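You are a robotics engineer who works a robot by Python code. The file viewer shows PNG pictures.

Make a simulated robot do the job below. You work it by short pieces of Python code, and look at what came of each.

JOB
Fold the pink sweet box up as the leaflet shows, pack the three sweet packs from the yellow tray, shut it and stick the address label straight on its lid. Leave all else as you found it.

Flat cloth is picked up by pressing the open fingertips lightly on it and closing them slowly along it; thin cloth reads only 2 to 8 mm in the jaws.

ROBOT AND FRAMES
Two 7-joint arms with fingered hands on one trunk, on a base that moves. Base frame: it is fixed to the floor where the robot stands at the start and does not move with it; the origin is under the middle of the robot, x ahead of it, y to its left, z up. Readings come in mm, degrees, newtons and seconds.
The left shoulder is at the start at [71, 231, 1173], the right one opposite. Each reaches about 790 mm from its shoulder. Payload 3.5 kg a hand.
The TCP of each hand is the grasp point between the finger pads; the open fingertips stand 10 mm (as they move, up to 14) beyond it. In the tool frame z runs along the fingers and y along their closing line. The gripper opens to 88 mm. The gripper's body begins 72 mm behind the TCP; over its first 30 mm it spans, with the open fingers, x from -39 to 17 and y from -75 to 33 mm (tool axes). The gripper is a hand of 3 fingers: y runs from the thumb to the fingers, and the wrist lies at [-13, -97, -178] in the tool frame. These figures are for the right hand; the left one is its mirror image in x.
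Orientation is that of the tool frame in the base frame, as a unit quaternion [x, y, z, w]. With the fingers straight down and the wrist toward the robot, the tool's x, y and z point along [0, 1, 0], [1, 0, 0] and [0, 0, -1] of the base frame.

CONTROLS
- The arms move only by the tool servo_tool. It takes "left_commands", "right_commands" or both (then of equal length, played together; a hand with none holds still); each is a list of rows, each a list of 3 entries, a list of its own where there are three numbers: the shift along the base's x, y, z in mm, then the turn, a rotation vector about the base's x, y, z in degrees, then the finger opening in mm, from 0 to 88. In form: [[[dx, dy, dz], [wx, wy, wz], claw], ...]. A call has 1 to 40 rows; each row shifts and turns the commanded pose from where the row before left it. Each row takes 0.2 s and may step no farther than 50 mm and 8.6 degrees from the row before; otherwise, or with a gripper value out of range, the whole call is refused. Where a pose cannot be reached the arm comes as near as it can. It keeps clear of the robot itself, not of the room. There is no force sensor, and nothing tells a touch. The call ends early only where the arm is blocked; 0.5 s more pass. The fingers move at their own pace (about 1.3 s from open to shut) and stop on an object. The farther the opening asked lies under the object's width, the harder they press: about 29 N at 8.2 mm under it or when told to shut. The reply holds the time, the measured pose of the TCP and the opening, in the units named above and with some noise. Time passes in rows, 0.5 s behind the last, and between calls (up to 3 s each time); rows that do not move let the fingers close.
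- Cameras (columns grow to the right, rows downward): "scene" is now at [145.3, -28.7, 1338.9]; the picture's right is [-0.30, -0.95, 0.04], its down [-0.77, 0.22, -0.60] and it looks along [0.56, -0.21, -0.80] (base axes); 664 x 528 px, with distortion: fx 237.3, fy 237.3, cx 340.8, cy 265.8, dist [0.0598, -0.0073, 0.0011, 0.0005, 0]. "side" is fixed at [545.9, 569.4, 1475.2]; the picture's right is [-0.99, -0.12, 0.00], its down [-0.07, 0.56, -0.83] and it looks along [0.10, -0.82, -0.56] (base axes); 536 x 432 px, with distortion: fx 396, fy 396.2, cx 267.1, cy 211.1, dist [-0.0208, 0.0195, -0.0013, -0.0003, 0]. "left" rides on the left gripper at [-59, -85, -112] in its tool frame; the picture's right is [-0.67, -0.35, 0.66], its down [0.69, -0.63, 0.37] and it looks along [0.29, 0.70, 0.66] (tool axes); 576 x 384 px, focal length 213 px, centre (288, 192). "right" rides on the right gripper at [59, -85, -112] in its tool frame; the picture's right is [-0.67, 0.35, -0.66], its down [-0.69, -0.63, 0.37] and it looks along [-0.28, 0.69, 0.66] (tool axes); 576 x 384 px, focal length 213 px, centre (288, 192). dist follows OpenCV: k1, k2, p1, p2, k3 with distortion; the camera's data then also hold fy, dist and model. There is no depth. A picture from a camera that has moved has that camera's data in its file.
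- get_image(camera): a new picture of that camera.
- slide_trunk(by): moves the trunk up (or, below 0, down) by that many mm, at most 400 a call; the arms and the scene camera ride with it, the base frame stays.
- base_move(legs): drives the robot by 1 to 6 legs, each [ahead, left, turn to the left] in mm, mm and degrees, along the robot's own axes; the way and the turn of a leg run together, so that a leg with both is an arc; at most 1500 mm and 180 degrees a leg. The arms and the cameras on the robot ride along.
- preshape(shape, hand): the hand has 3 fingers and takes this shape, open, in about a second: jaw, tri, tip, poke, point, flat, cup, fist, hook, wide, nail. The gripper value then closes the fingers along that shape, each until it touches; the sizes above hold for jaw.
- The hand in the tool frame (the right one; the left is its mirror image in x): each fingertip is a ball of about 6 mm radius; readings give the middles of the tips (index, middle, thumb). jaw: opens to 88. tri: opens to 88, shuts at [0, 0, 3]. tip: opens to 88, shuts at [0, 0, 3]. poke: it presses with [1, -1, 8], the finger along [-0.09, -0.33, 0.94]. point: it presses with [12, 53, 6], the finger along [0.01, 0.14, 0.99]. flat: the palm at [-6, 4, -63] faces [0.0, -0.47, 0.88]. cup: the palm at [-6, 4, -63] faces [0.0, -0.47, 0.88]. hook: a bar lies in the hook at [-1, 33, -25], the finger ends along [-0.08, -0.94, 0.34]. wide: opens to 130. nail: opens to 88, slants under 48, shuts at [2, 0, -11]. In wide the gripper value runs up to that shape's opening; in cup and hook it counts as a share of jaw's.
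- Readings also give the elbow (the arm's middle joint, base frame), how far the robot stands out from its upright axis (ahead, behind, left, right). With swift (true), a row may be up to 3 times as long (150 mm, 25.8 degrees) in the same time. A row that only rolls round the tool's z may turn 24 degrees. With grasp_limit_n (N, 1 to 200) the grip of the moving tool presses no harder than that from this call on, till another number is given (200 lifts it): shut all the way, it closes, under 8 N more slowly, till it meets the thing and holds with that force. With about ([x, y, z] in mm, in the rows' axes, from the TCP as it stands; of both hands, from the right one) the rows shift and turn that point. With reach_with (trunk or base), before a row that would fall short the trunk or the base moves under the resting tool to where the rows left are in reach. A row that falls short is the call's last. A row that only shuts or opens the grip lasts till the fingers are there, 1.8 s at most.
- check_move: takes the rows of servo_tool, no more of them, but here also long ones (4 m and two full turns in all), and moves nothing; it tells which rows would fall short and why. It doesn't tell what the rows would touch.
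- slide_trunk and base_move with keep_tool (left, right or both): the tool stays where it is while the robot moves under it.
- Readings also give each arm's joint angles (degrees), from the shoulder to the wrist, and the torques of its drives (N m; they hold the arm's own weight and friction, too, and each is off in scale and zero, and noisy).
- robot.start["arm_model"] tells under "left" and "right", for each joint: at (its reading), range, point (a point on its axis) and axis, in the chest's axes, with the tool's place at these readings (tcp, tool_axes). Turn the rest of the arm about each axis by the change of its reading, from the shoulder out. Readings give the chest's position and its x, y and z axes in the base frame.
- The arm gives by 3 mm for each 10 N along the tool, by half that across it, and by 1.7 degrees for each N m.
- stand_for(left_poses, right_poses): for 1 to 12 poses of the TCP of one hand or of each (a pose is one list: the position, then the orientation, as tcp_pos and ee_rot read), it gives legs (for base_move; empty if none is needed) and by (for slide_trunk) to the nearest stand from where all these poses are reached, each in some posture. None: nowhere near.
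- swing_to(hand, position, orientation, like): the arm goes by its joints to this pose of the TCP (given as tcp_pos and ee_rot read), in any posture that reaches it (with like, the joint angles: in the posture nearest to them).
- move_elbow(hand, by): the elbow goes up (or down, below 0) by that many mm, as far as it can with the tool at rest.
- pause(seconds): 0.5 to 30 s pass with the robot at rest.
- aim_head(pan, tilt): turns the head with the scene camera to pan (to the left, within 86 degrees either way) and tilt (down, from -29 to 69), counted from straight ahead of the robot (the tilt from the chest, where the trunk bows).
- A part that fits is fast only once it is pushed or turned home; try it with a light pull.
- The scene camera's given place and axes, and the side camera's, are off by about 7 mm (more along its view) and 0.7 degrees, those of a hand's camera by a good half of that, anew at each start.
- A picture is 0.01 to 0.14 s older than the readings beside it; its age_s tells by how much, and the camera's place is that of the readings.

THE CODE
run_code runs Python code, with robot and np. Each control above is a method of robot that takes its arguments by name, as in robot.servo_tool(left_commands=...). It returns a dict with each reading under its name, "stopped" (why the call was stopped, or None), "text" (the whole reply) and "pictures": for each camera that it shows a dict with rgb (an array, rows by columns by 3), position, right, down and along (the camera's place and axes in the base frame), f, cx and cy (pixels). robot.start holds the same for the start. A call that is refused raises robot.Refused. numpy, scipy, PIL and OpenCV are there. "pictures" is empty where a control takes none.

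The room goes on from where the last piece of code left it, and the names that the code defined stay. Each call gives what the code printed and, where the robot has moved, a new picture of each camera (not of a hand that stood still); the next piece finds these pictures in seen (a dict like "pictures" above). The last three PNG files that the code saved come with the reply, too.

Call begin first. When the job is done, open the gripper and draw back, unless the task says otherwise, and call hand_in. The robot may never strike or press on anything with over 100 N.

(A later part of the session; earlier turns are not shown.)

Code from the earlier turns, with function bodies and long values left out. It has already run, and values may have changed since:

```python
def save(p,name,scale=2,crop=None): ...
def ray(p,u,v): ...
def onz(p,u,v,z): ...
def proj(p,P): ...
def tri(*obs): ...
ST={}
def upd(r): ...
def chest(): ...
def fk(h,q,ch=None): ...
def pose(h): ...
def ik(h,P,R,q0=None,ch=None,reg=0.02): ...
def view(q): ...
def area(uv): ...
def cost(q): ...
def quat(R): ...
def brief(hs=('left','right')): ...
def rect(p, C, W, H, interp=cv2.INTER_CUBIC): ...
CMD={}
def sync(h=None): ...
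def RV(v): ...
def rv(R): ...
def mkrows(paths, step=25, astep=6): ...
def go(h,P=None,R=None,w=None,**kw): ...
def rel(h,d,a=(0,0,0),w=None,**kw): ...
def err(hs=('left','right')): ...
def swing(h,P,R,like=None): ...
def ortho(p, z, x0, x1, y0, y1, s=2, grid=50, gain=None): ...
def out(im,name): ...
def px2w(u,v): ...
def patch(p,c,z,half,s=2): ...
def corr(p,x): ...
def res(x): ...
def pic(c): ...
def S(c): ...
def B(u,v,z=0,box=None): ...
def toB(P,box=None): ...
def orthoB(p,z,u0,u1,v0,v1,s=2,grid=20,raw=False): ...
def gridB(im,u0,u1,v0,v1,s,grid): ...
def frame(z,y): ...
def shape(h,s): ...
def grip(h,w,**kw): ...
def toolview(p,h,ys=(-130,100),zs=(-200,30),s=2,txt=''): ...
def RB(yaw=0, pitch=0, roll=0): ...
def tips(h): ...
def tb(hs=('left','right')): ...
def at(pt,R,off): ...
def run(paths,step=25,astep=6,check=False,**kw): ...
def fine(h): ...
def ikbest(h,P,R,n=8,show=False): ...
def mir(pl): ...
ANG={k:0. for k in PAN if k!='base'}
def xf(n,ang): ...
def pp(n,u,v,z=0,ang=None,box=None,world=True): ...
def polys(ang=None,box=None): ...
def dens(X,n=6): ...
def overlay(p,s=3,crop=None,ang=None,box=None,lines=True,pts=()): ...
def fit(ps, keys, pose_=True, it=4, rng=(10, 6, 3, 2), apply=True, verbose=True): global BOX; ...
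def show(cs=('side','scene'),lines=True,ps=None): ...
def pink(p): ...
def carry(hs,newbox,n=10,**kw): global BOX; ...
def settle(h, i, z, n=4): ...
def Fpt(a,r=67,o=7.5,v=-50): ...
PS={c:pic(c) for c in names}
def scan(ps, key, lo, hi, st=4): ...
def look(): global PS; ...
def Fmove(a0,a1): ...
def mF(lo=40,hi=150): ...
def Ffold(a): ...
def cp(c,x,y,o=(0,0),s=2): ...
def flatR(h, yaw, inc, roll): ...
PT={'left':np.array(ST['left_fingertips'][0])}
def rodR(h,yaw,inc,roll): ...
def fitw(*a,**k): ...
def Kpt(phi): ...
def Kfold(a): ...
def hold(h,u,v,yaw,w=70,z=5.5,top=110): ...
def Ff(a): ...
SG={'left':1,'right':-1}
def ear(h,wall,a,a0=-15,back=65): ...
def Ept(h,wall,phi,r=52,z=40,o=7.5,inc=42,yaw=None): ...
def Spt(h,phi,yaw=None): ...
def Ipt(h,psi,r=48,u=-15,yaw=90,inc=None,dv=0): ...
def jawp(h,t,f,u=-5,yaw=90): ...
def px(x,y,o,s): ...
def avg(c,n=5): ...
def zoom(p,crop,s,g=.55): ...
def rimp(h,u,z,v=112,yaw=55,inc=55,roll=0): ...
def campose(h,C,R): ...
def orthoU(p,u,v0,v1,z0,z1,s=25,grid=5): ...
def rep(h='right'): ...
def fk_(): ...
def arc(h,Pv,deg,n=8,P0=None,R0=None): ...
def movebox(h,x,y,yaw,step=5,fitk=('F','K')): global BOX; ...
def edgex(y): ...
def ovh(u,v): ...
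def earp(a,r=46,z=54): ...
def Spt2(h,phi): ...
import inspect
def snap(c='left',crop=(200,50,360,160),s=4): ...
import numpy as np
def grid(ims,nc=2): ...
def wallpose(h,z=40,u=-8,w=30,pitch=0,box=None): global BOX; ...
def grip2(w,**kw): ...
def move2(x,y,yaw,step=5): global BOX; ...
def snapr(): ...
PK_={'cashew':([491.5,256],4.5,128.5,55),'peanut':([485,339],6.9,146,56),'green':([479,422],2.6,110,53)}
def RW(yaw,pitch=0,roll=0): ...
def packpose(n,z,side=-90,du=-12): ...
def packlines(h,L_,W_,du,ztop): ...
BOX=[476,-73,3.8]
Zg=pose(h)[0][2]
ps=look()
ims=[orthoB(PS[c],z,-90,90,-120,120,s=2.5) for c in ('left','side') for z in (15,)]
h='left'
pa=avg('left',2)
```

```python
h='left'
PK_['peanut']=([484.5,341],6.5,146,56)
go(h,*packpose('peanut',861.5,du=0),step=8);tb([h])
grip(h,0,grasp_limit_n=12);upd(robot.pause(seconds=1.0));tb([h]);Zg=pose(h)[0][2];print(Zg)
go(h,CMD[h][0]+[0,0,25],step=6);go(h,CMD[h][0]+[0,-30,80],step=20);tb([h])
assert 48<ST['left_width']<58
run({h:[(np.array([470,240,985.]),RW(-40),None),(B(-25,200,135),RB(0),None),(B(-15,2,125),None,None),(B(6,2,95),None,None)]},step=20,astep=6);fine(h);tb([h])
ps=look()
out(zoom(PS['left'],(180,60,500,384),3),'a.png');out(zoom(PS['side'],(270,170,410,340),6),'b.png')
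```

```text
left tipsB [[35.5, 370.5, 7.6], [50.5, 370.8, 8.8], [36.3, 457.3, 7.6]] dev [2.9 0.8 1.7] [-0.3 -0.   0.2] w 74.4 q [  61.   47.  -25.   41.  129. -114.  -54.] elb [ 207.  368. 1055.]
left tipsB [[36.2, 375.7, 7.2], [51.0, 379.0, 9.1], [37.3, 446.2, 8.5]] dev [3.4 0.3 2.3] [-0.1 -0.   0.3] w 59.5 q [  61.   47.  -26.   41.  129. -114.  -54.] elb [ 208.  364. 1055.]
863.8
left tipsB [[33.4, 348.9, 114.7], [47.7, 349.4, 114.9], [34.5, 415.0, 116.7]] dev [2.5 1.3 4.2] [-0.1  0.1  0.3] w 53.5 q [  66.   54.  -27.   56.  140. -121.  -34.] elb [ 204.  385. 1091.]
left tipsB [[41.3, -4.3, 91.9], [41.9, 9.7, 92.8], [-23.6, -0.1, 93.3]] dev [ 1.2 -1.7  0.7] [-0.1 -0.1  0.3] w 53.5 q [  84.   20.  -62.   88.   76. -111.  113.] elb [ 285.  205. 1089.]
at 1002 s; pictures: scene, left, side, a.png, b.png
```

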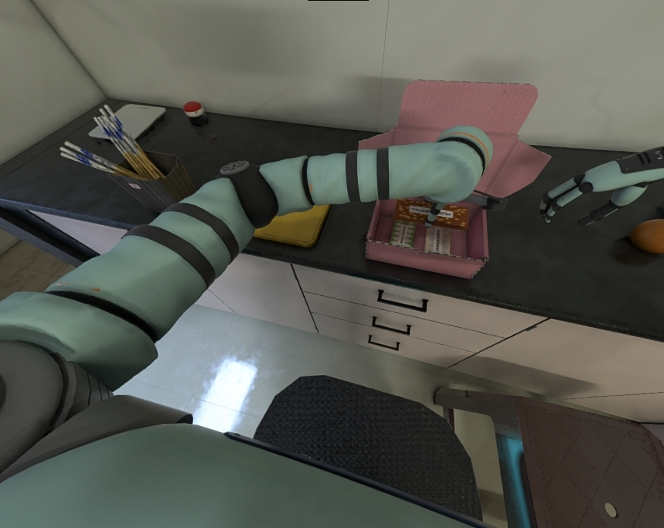

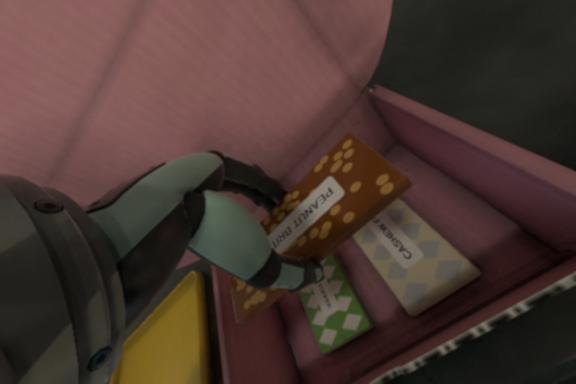

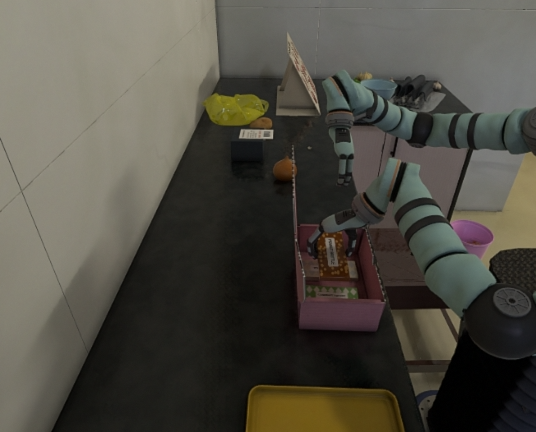

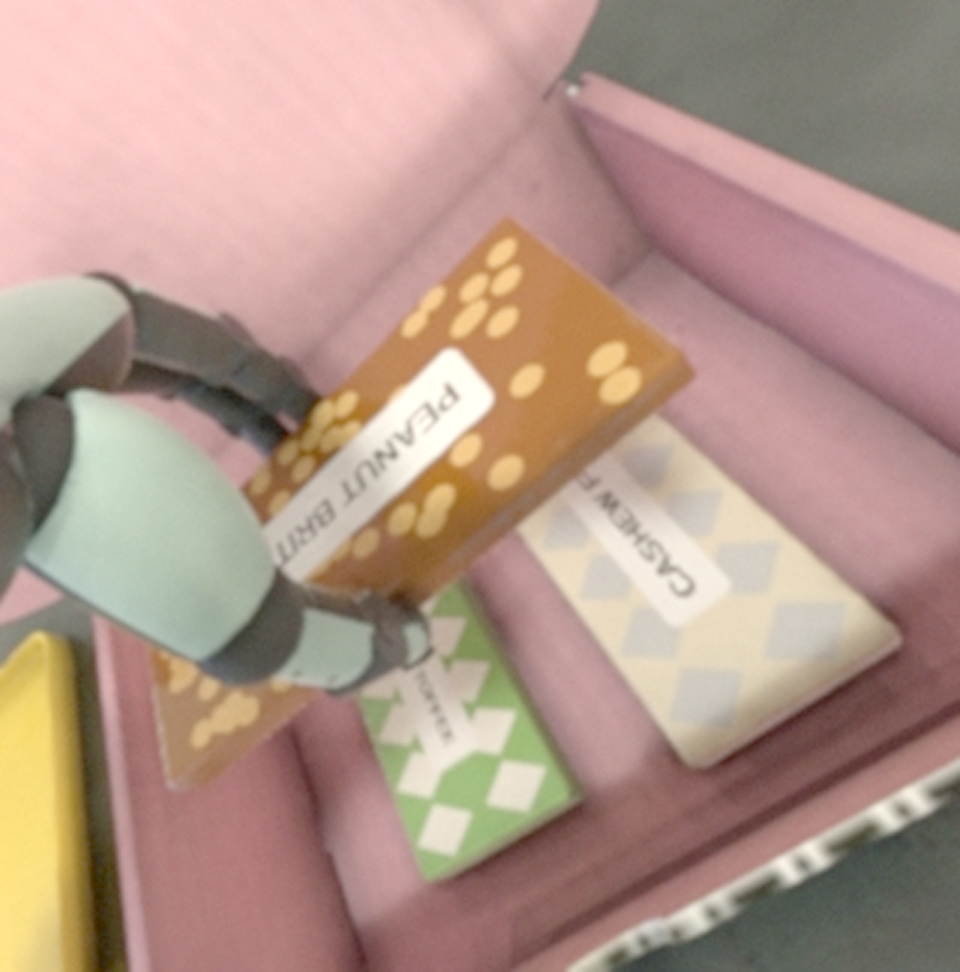

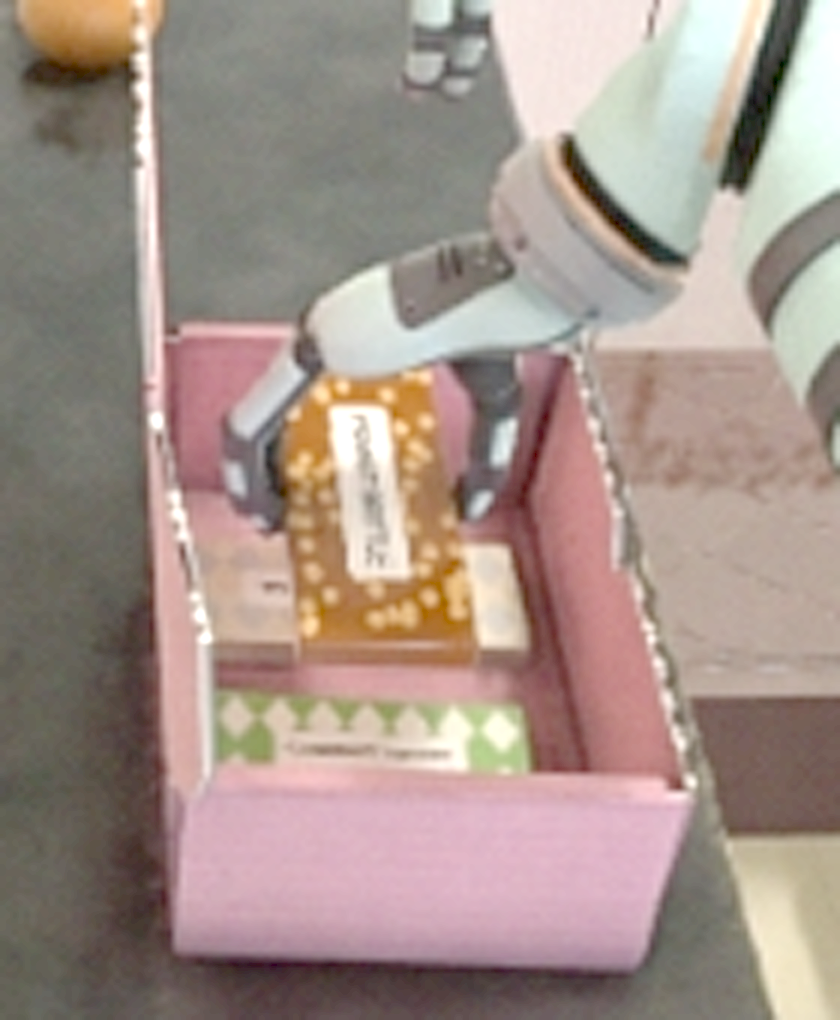

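```python
h='left'
go(h,B(4,2,40),step=10);fine(h)
go(h,B(4,2,27),step=3);tb([h])
grip(h,63);upd(robot.pause(seconds=0.5))
go(h,B(2,2,55),step=8);go(h,B(-15,10,135),step=20);go(h,B(-40,150,150),RB(-45),step=25)
upd(robot.aim_head(pan=-8,tilt=45))
ps=look();fitw(ps,['F','K','Wl','Wr'],pose_=True)
print(BOX,ANG)
out(zoom(PS['left'],(180,20,500,340),3),'a.png');out(overlay(PS['scene'],4.5),'b.png')
```

```text
left tipsB [[41.5, -3.4, 22.1], [41.5, 12.2, 23.1], [-23.9, 1.0, 23.4]] dev [ 3.5 -0.5 -0.9] [ 0.1  0.1 -0.2] w 53.5 q [  77.   18.  -66.   85.   65. -102.  110.] elb [ 276.  205. 1052.]
fit [475.1 -71.7   3.7] {'F': np.float64(86.0), 'K': np.float64(84.8), 'Wl': np.float64(14.9), 'Wr': np.float64(-0.2)} n 1115 med 0.78
[np.float64(475.09863138908247), np.float64(-71.73154141001193), np.float64(3.662969757923219)] {'F': 85.97616801687167, 'K': 84.77759192533614, 'L': 1.0, 'T': 0.0, 'fel': 89.0, 'kel': 88.0, 'Sl': 90.0, 'Rl': 85.0, 'Il': 95.0, 'Wl': 14.881105998127211, 'fer': 93.0, 'ker': 92.0, 'Sr': 90.0, 'Rr': 88.0, 'Ir': 92.0, 'Wr': -0.16441346178135063}
at 1014 s; pictures: scene, left, side, a.png, b.png
```

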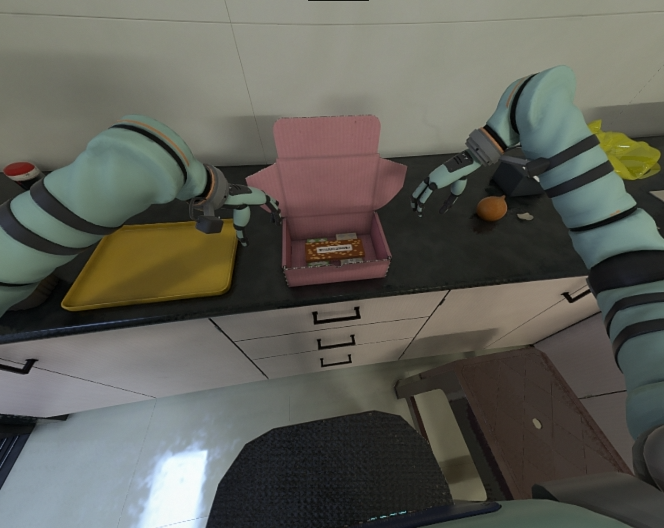

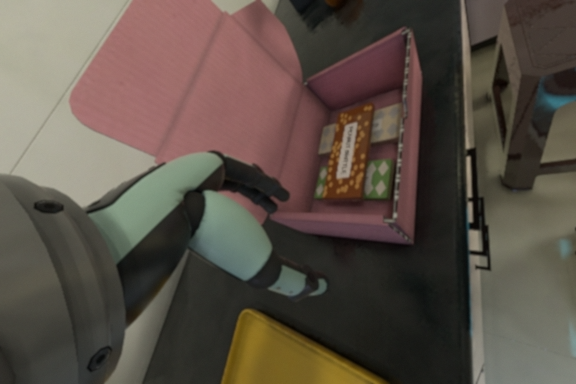

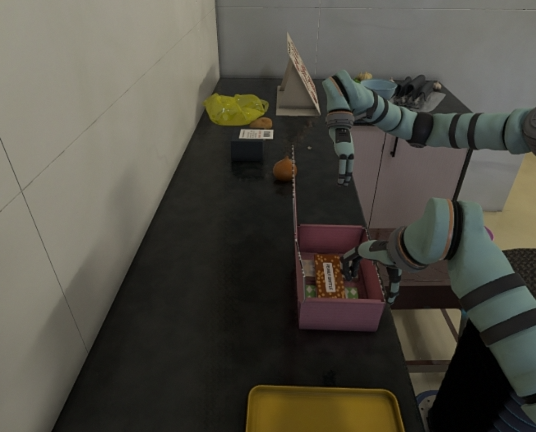

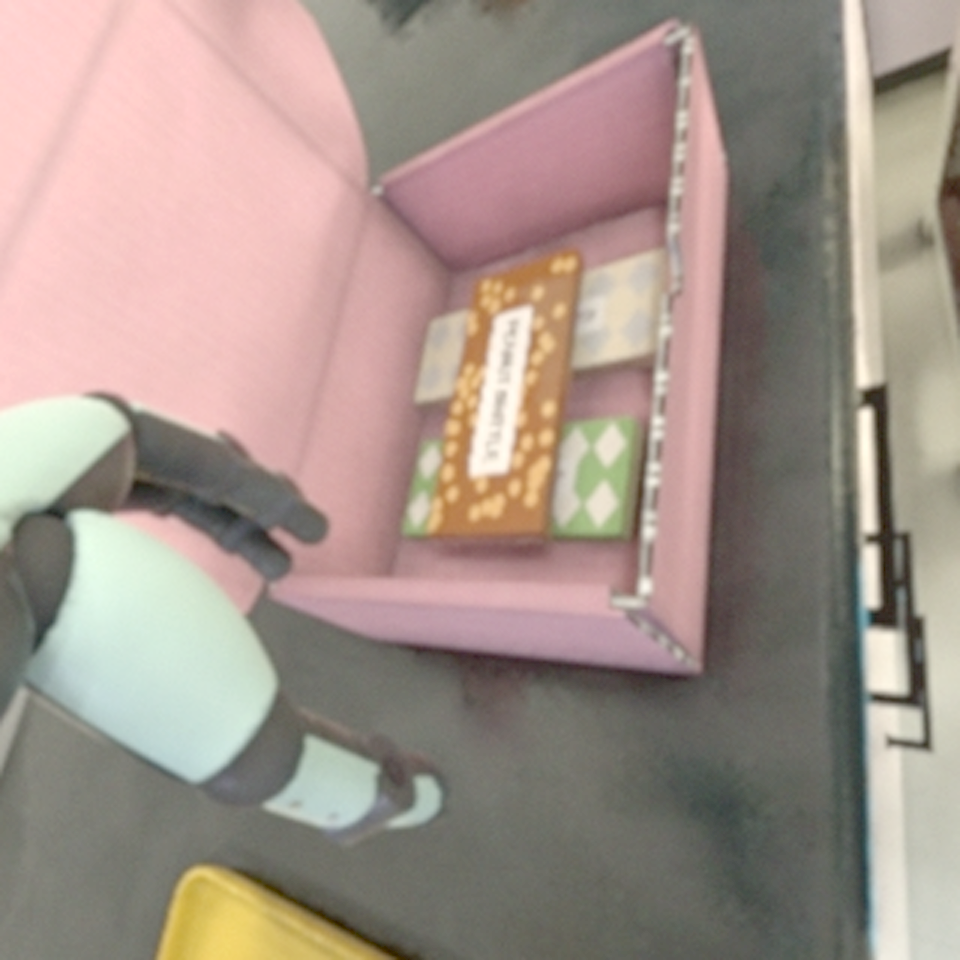

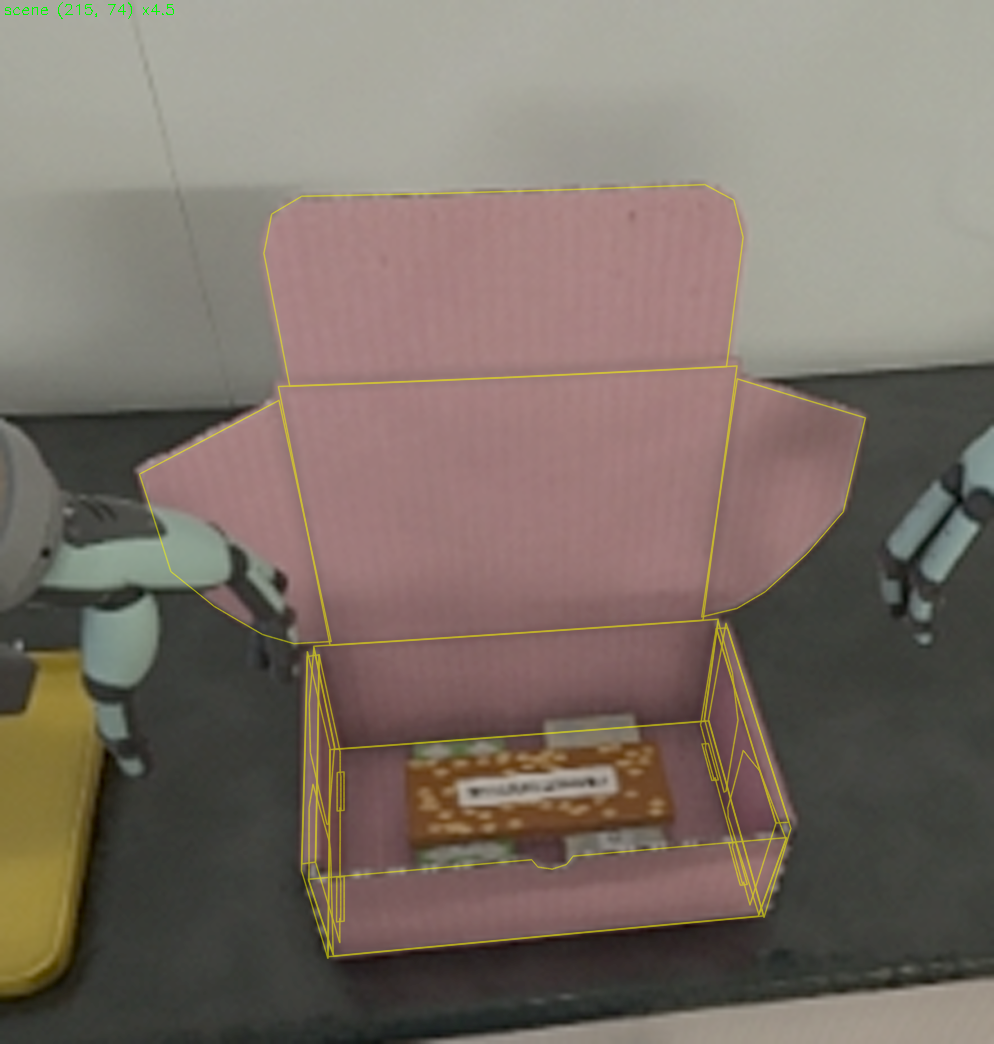

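```python
BOX=[476,-72.8,3.8];ANG.update(K=84.6,F=86.3,Wl=13)
run({'left':[(B(-20,230,170),RB(-70,20),None)],'right':[(B(-20,-230,170),RB(70,20),None)]})
r=upd(robot.base_move(legs=[[80,-15,0]],keep_tool='both'));print(r['stopped'],r['robot x, y, heading'])
sync('left');sync('right')
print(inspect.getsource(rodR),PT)
WN={'left':'Wl','right':'Wr'}
def wingpt(h,W,r=56,s=220,off=-8.5,yaw=72,inc=42,ang=None):
    P=pp(WN[h],s,SG[h]*(105+r),off,ang={**(ang or {}),WN[h]:W})
    return at(P,rodR(h,-SG[h]*yaw,inc,0),PT[h])
for h in ('left','right'):
    for W,r_,off in ((0,100,20),(0,100,-25),(0,56,-22),(45,56,-8.5),(100,50,-8.5)):
        P,R=wingpt(h,W,r_,off=off);q,e=ik(h,P,R);print(h,W,toB(P+R@PT[h]).round(0),q.round(0),round(e,1),np.array(fk(h,q)[2]).round(0)[[3,5]].tolist())
```

```text
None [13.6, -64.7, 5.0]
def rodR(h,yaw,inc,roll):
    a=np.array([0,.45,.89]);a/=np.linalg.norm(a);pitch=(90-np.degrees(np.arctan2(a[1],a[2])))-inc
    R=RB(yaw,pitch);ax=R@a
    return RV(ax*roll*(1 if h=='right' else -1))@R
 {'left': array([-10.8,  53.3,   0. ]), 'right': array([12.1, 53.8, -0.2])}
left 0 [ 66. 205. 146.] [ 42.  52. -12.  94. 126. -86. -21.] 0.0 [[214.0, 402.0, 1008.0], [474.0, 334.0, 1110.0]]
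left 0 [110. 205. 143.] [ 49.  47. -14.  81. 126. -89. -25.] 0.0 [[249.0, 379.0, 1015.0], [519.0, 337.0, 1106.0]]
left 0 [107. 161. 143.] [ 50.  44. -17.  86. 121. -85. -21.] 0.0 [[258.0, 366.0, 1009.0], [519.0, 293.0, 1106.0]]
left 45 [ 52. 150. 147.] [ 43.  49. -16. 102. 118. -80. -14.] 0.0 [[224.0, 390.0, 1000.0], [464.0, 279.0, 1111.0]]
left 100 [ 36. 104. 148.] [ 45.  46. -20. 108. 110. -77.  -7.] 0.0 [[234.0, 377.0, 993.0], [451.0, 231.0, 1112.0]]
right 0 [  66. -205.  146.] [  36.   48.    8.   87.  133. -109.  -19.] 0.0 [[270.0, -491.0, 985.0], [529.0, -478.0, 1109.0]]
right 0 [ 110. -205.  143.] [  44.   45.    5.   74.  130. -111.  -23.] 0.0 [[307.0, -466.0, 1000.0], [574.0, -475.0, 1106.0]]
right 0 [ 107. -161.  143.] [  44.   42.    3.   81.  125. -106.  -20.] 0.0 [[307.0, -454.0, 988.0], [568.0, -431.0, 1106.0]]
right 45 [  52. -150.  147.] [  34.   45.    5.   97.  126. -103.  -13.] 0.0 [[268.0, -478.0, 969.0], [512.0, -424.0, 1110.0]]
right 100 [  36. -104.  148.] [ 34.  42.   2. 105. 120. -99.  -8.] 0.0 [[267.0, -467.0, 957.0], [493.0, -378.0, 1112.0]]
at 1018 s; pictures: scene, right, left, side
```

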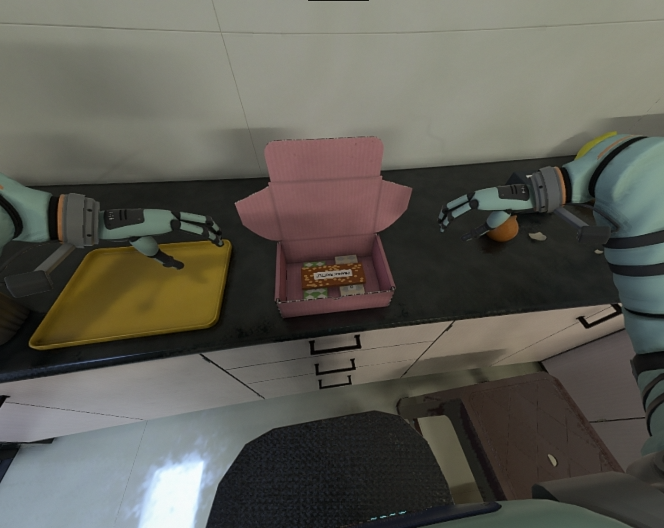

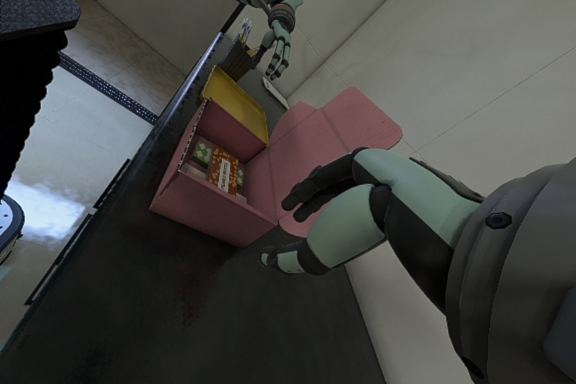

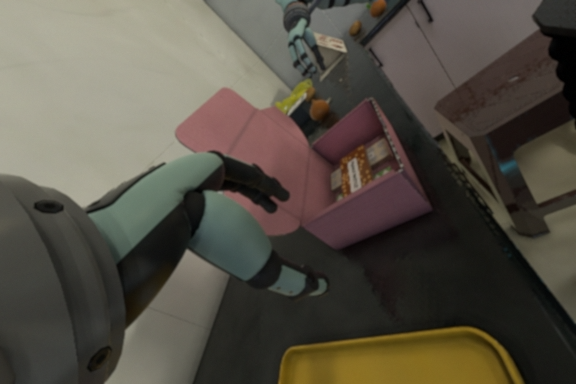

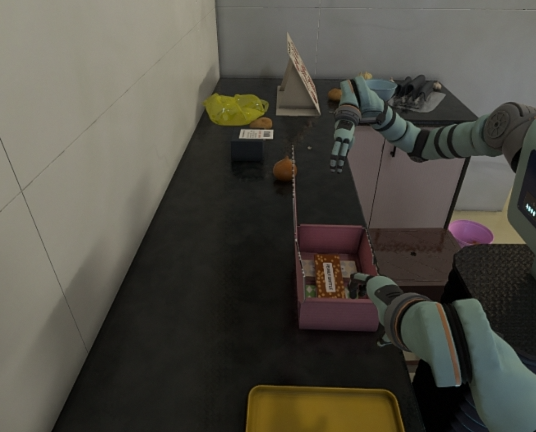

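```python
HS=('left','right')
def wingpt(h,W,r=56,s=220,off=-8.5,yaw=78,inc=25,ang=None):
    P=pp(WN[h],s,SG[h]*(105+r),off,ang={**(ang or {}),WN[h]:W})
    return at(P,rodR(h,-SG[h]*yaw,inc,0),PT[h])
run({h:[(*wingpt(h,0,150,off=20),None)] for h in HS})
for h in HS: shape(h,'point')
grip2(0,grasp_limit_n=25)
run({h:[(*wingpt(h,0,105,off=-26),None),(*wingpt(h,0,57,off=-24),None)] for h in HS},step=15)
for h in HS: fine(h)
tb();ps=look();fitw(ps,['F','K','Wl','Wr'],pose_=True,apply=False)
out(zoom(PS['scene'],(170,120,490,330),3.5),'a.png');out(zoom(PS['side'],(240,130,420,340),5),'b.png')
```

```text
left tipsB [[109.1, 163.4, 141.8], [113.8, 242.0, 144.0], [97.9, 197.1, 143.5]] dev [ 0.6  1.1 -0.4] [-0.   0.1  0.1] w 0.0 q [ 47.  37. -10.  75. 135. -87. -40.] elb [253. 339. 976.]
right tipsB [[111.0, -164.4, 142.8], [114.1, -241.9, 144.4], [100.5, -197.8, 145.0]] dev [ 1.  -0.7  0.9] [-0.   0.1 -0. ] w 80.6 q [  43.   36.    9.   69.  137. -108.  -34.] elb [ 307. -435.  968.]
fit [476.4 -71.9   3.9] {'F': np.float64(84.6), 'K': np.float64(85.3), 'Wl': np.float64(10.5), 'Wr': np.float64(0.2)} n 1137 med 0.94
at 1027 s; pictures: scene, right, left, side, a.png, b.png
```

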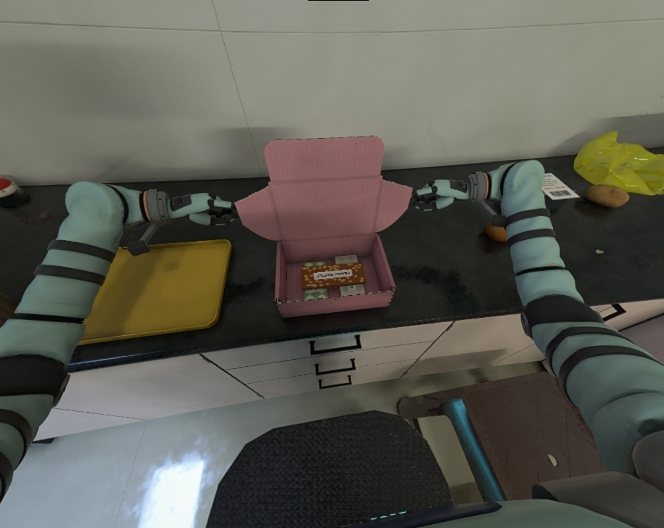

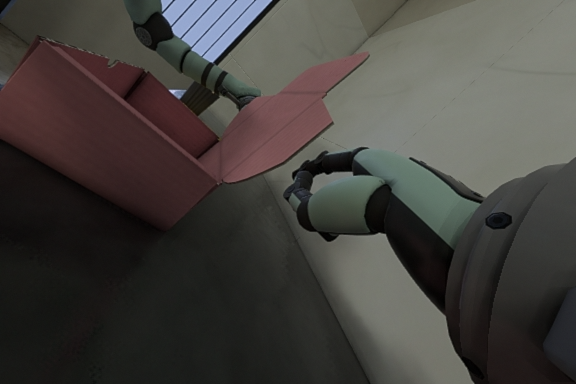

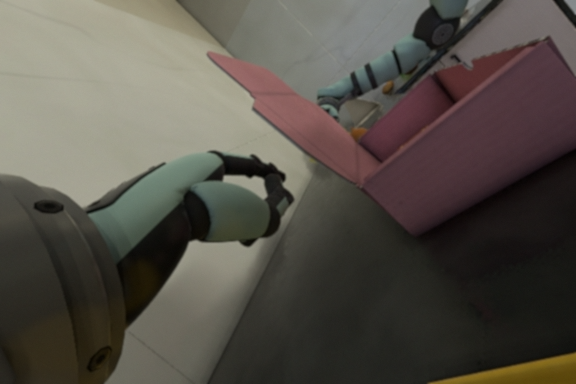

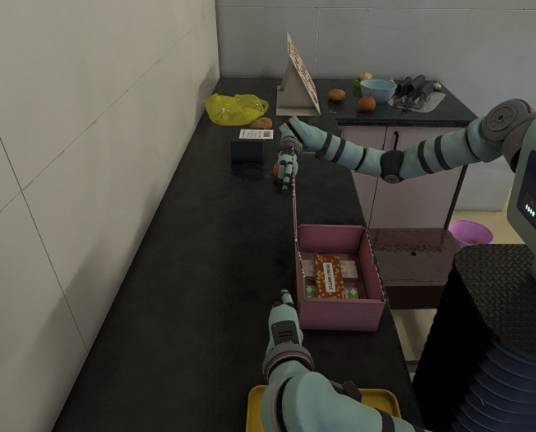

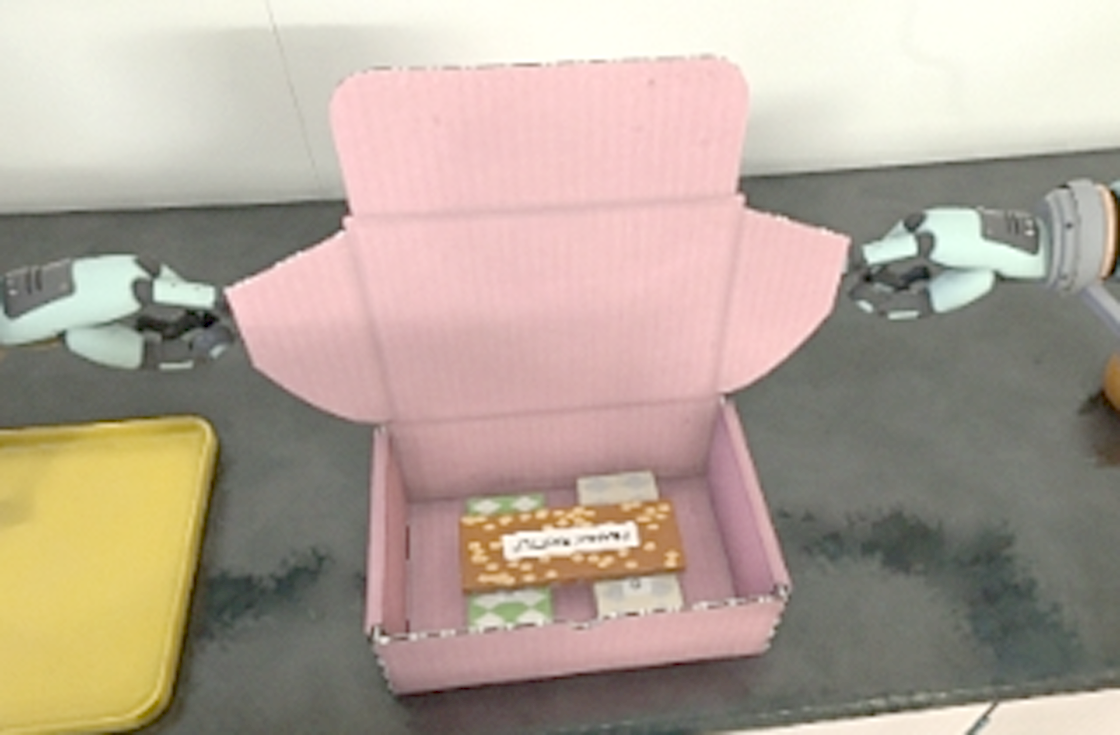

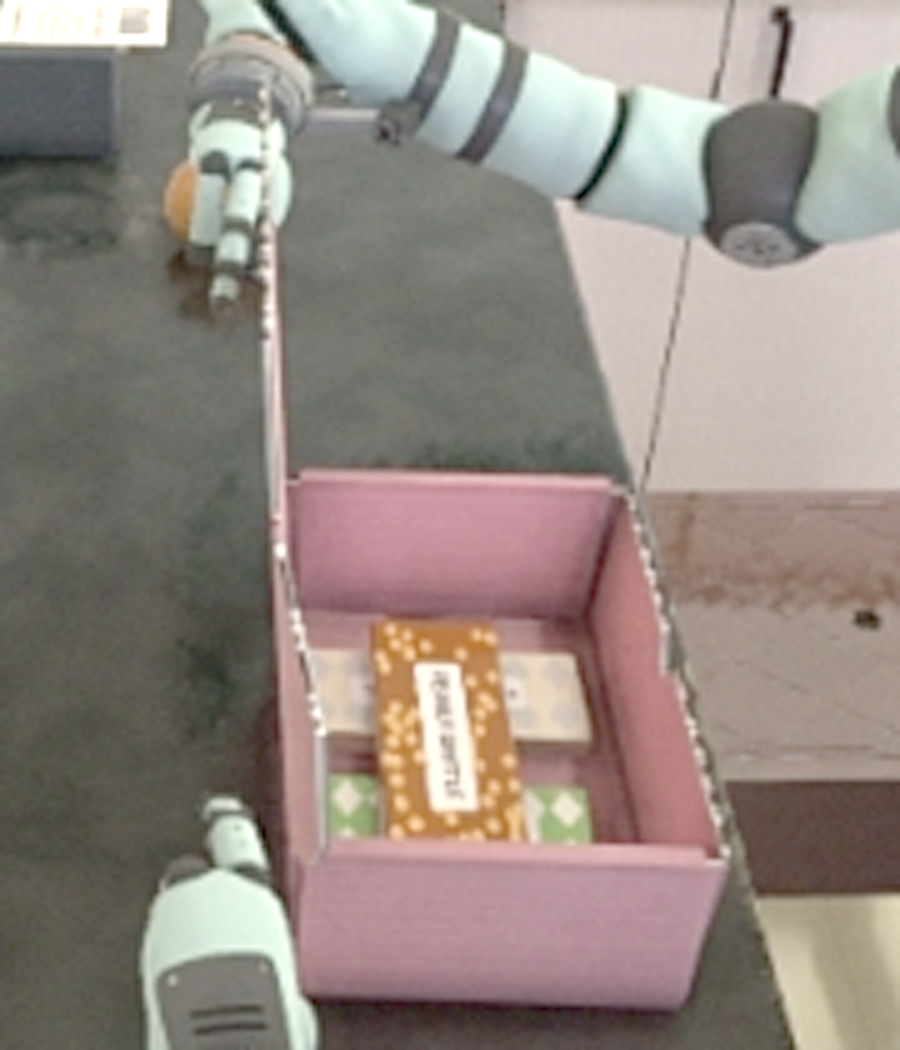

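```python
run({h:[(*wingpt(h,W,56),None) for W in (0,10,20,30,40)] for h in HS},step=6)
tb();ps=look()
ANG.update(Wl=30,Wr=30,L=8,K=87)
fitw(ps,['K','L','Wl','Wr'],pose_=False);fitw(ps,['K','L','Wl','Wr'],pose_=True,apply=False)
out(overlay(PS['scene'],3.5,crop=(170,120,490,330)),'a.png');out(overlay(PS['side'],5,crop=(240,130,420,340)),'b.png')
```

```text
left tipsB [[56.7, 154.1, 144.5], [60.7, 232.3, 146.2], [44.9, 187.4, 145.7]] dev [ 0.6  0.7 -2.3] [-0.   0.2  0.2] w 0.0 q [ 37.  40.  -9.  92. 132. -81. -35.] elb [207. 364. 955.]
right tipsB [[56.0, -152.9, 145.4], [59.5, -231.7, 146.6], [46.0, -187.7, 147.2]] dev [-0.5  0.1 -1. ] [-0.   0.2 -0.1] w 0.2 q [  33.   37.   10.   87.  137. -104.  -29.] elb [ 263. -454.  940.]
fit [476.  -72.8   3.8] {'K': np.float64(99.2), 'L': np.float64(-6.8), 'Wl': np.float64(15.0), 'Wr': np.float64(17.9)} n 604 med 1.0
fit [461.9 -75.1   1.3] {'K': np.float64(85.1), 'L': np.float64(8.6), 'Wl': np.float64(21.8), 'Wr': np.float64(9.8)} n 1163 med 0.76
at 1030 s; pictures: scene, right, left, side, a.png, b.png
```

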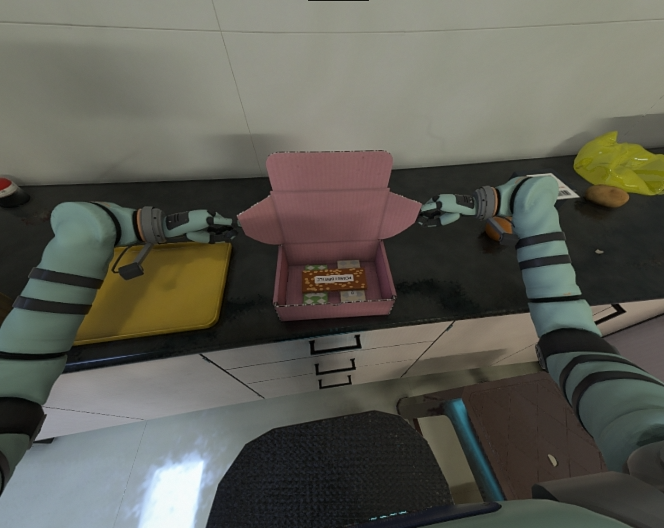

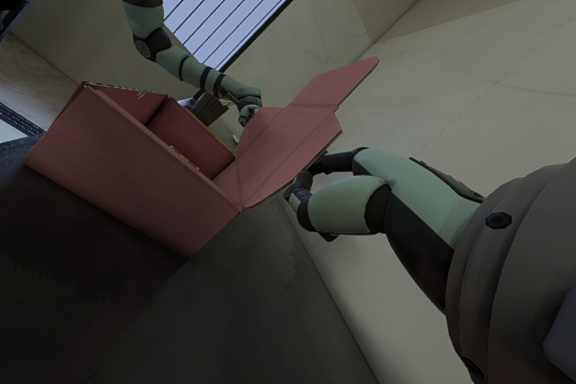

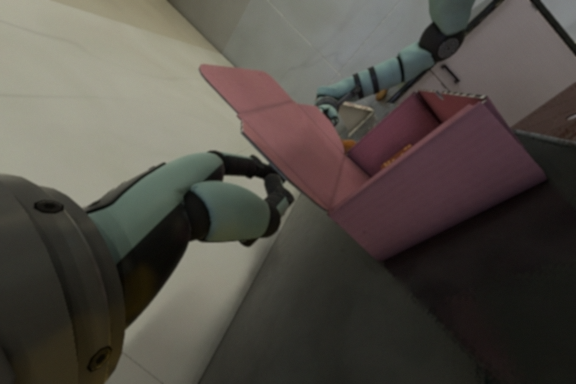

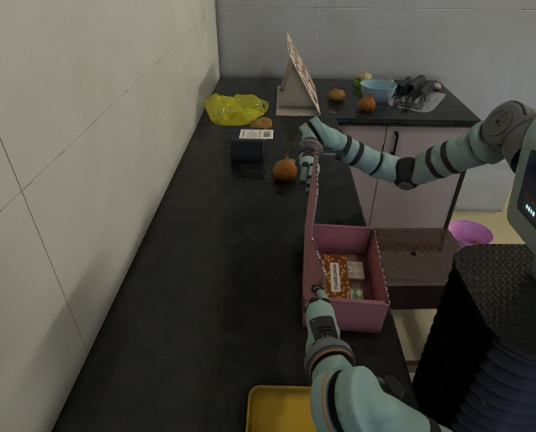

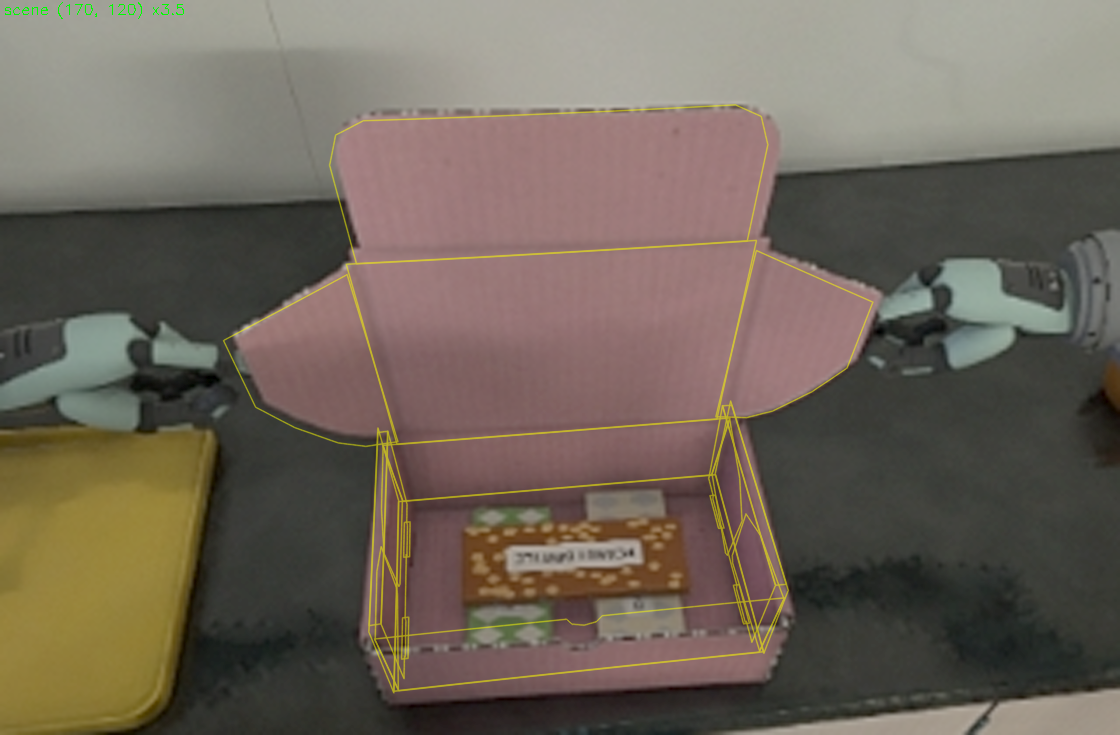

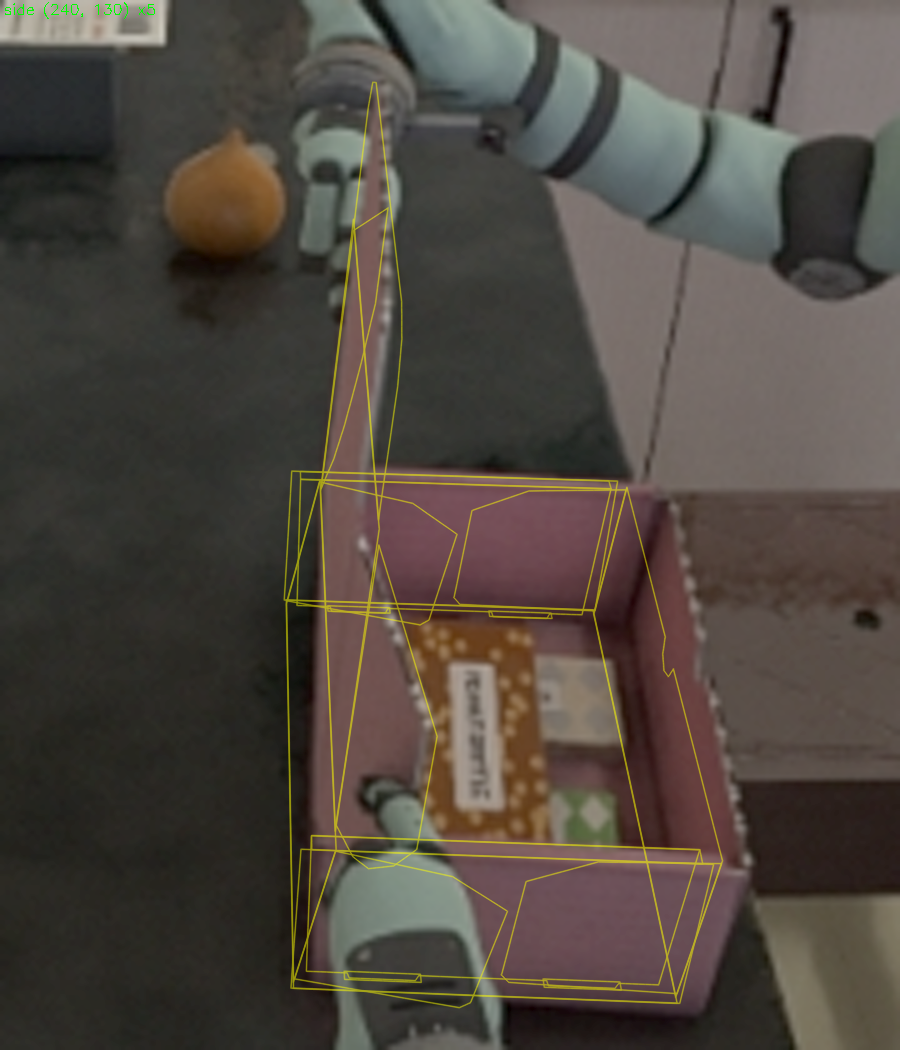

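```python
run({h:[(*wingpt(h,20,57),None),(*wingpt(h,0,60,off=-15),None)] for h in HS},step=6)
go('right',*wingpt('right',0,125,off=-15),step=15)
ANG.update(K=85,L=1,Wl=14,Wr=2);BOX=[462,-75,1.5]
go('right',B(-25,-240,150),RB(85,15),step=20);shape('right','jaw')
ps=look();fitw(ps,['F','K','Wl','Wr'],pose_=True)
h='right'
go(h,*wallpose(h,z=115,u=-25,w=36));fine(h);go(h,*wallpose(h,z=40,u=-25,w=36),step=10);fine(h)
tb();ps=look();fitw(ps,['F','K','Wl','Wr'],pose_=True)
out(overlay(PS['scene'],3.5,crop=(170,120,490,330)),'a.png')
```

```text
fit [464.1 -74.3   1.3] {'F': np.float64(84.2), 'K': np.float64(89.8), 'Wl': np.float64(15.1), 'Wr': np.float64(5.6)} n 1174 med 0.77
left tipsB [[76.0, 169.2, 142.9], [77.5, 248.7, 145.8], [63.6, 203.2, 145.3]] dev [-0.2  0.4 -0.5] [-0.1  0.1  0.1] w 0.0 q [ 40.  40.  -9.  86. 134. -84. -37.] elb [222. 359. 964.]
right tipsB [[-29.7, -89.7, 35.0], [-14.9, -91.0, 36.0], [-24.9, -139.1, 36.5]] dev [ 1.   0.3 -1.4] [0.1 0.  0. ] w 36.6 q [  34.   44.  -17.  116.  114. -106.   -3.] elb [ 266. -468.  957.]
fit [463.1 -73.4   1.9] {'F': np.float64(84.3), 'K': np.float64(89.5), 'Wl': np.float64(14.0), 'Wr': np.float64(7.1)} n 1022 med 0.64
at 1041 s; pictures: scene, right, left, side, a.png
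```

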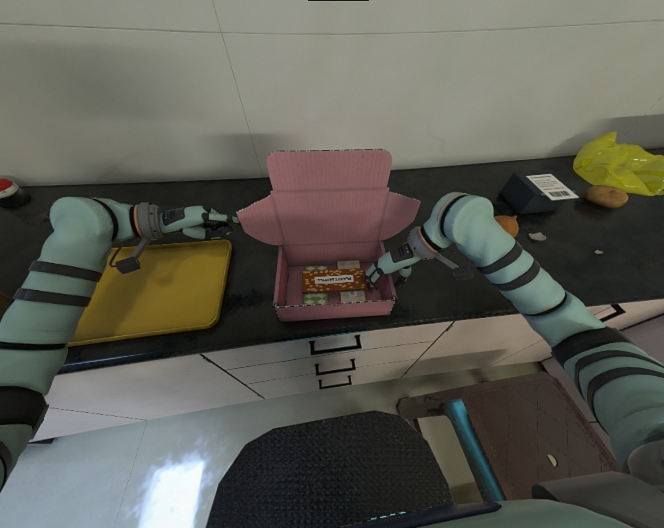

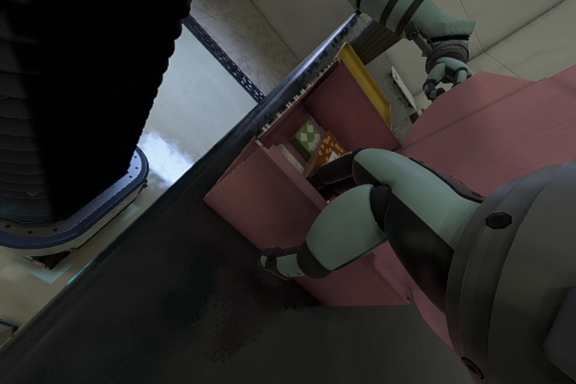

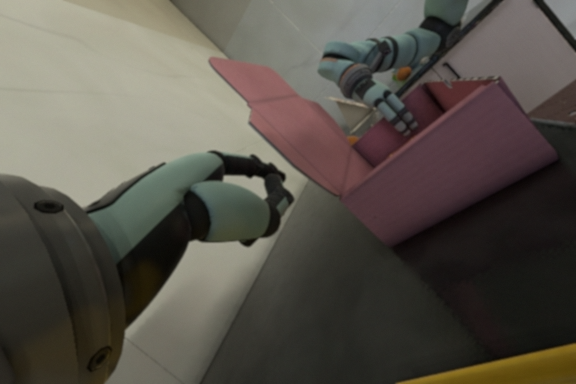

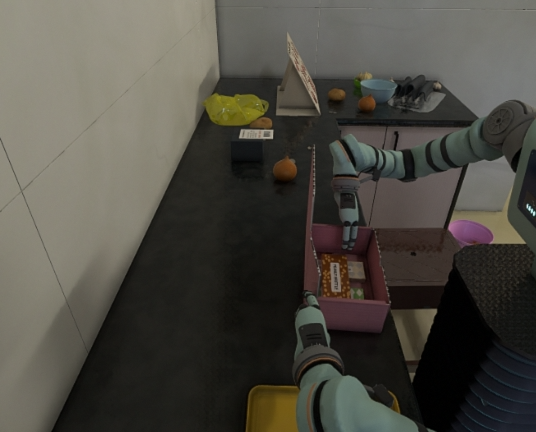

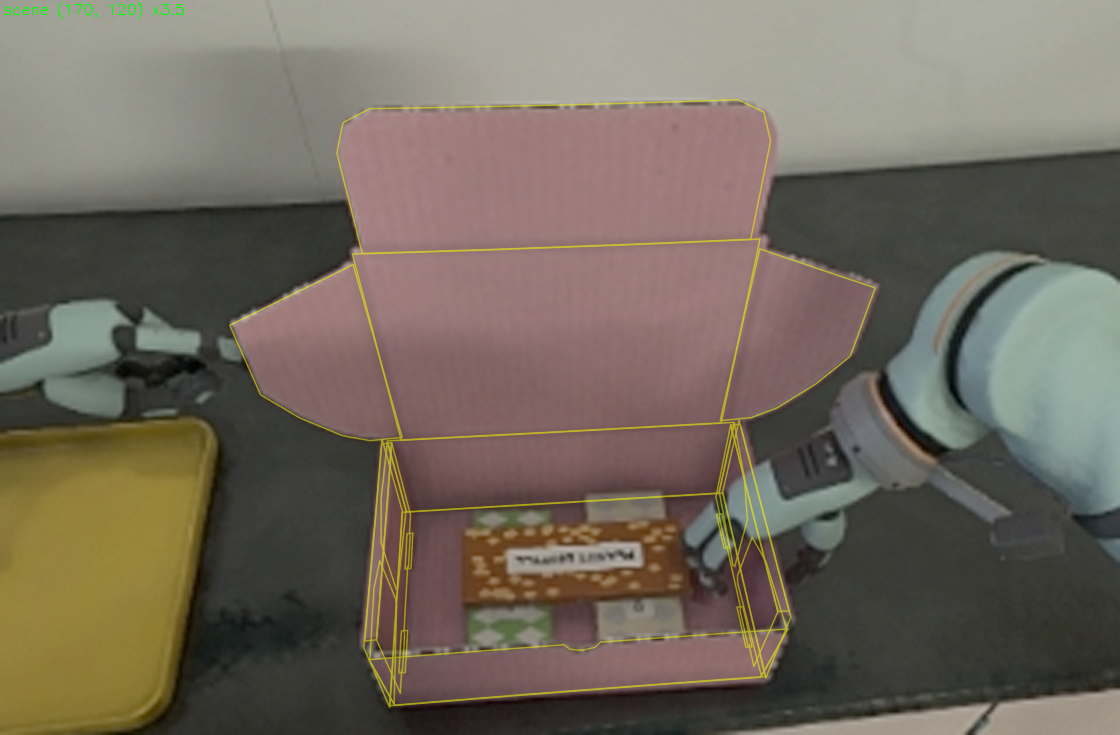

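```python
h='right'
grip(h,0,grasp_limit_n=18);upd(robot.pause(seconds=0.5))
go(h,CMD[h][0]+[0,0,-4],step=2);tb([h])
h='left'
run({h:[(*wingpt(h,W,56),None) for W in (10,20,30,40,50,60)]},step=6)
tb();ps=look()
ANG.update(Wl=50,L=5)
fitw(ps,['L','Wl','Wr'],pose_=True)
out(overlay(PS['scene'],3.5,crop=(170,120,490,330)),'a.png');out(overlay(PS['side'],5,crop=(240,130,420,340)),'b.png')
```

```text
right tipsB [[-28.6, -106.8, 34.1], [-14.3, -107.0, 33.7], [-23.4, -123.2, 34.8]] dev [1.9 0.8 0.7] [ 0.  -0.1  0. ] w 6.6 q [  34.   44.  -17.  115.  113. -106.   -4.] elb [ 264. -470.  951.]
left tipsB [[27.7, 141.9, 145.4], [31.8, 219.9, 147.6], [16.0, 175.1, 147.1]] dev [-1.2  1.6  1.2] [-0.1  0.1  0.2] w 80.5 q [ 33.  41.  -9. 100. 131. -79. -33.] elb [193. 368. 946.]
right tipsB [[-28.6, -106.3, 34.0], [-14.3, -106.5, 33.6], [-22.7, -123.4, 33.8]] dev [1.9 1.3 0.6] [-0.1 -0.1  0. ] w 7.0 q [  34.   44.  -17.  115.  113. -106.   -4.] elb [ 264. -470.  951.]
fit [462.8 -73.1   2. ] {'L': np.float64(4.8), 'Wl': np.float64(57.9), 'Wr': np.float64(4.5)} n 992 med 0.77
at 1047 s; pictures: scene, right, left, side, a.png, b.png
```

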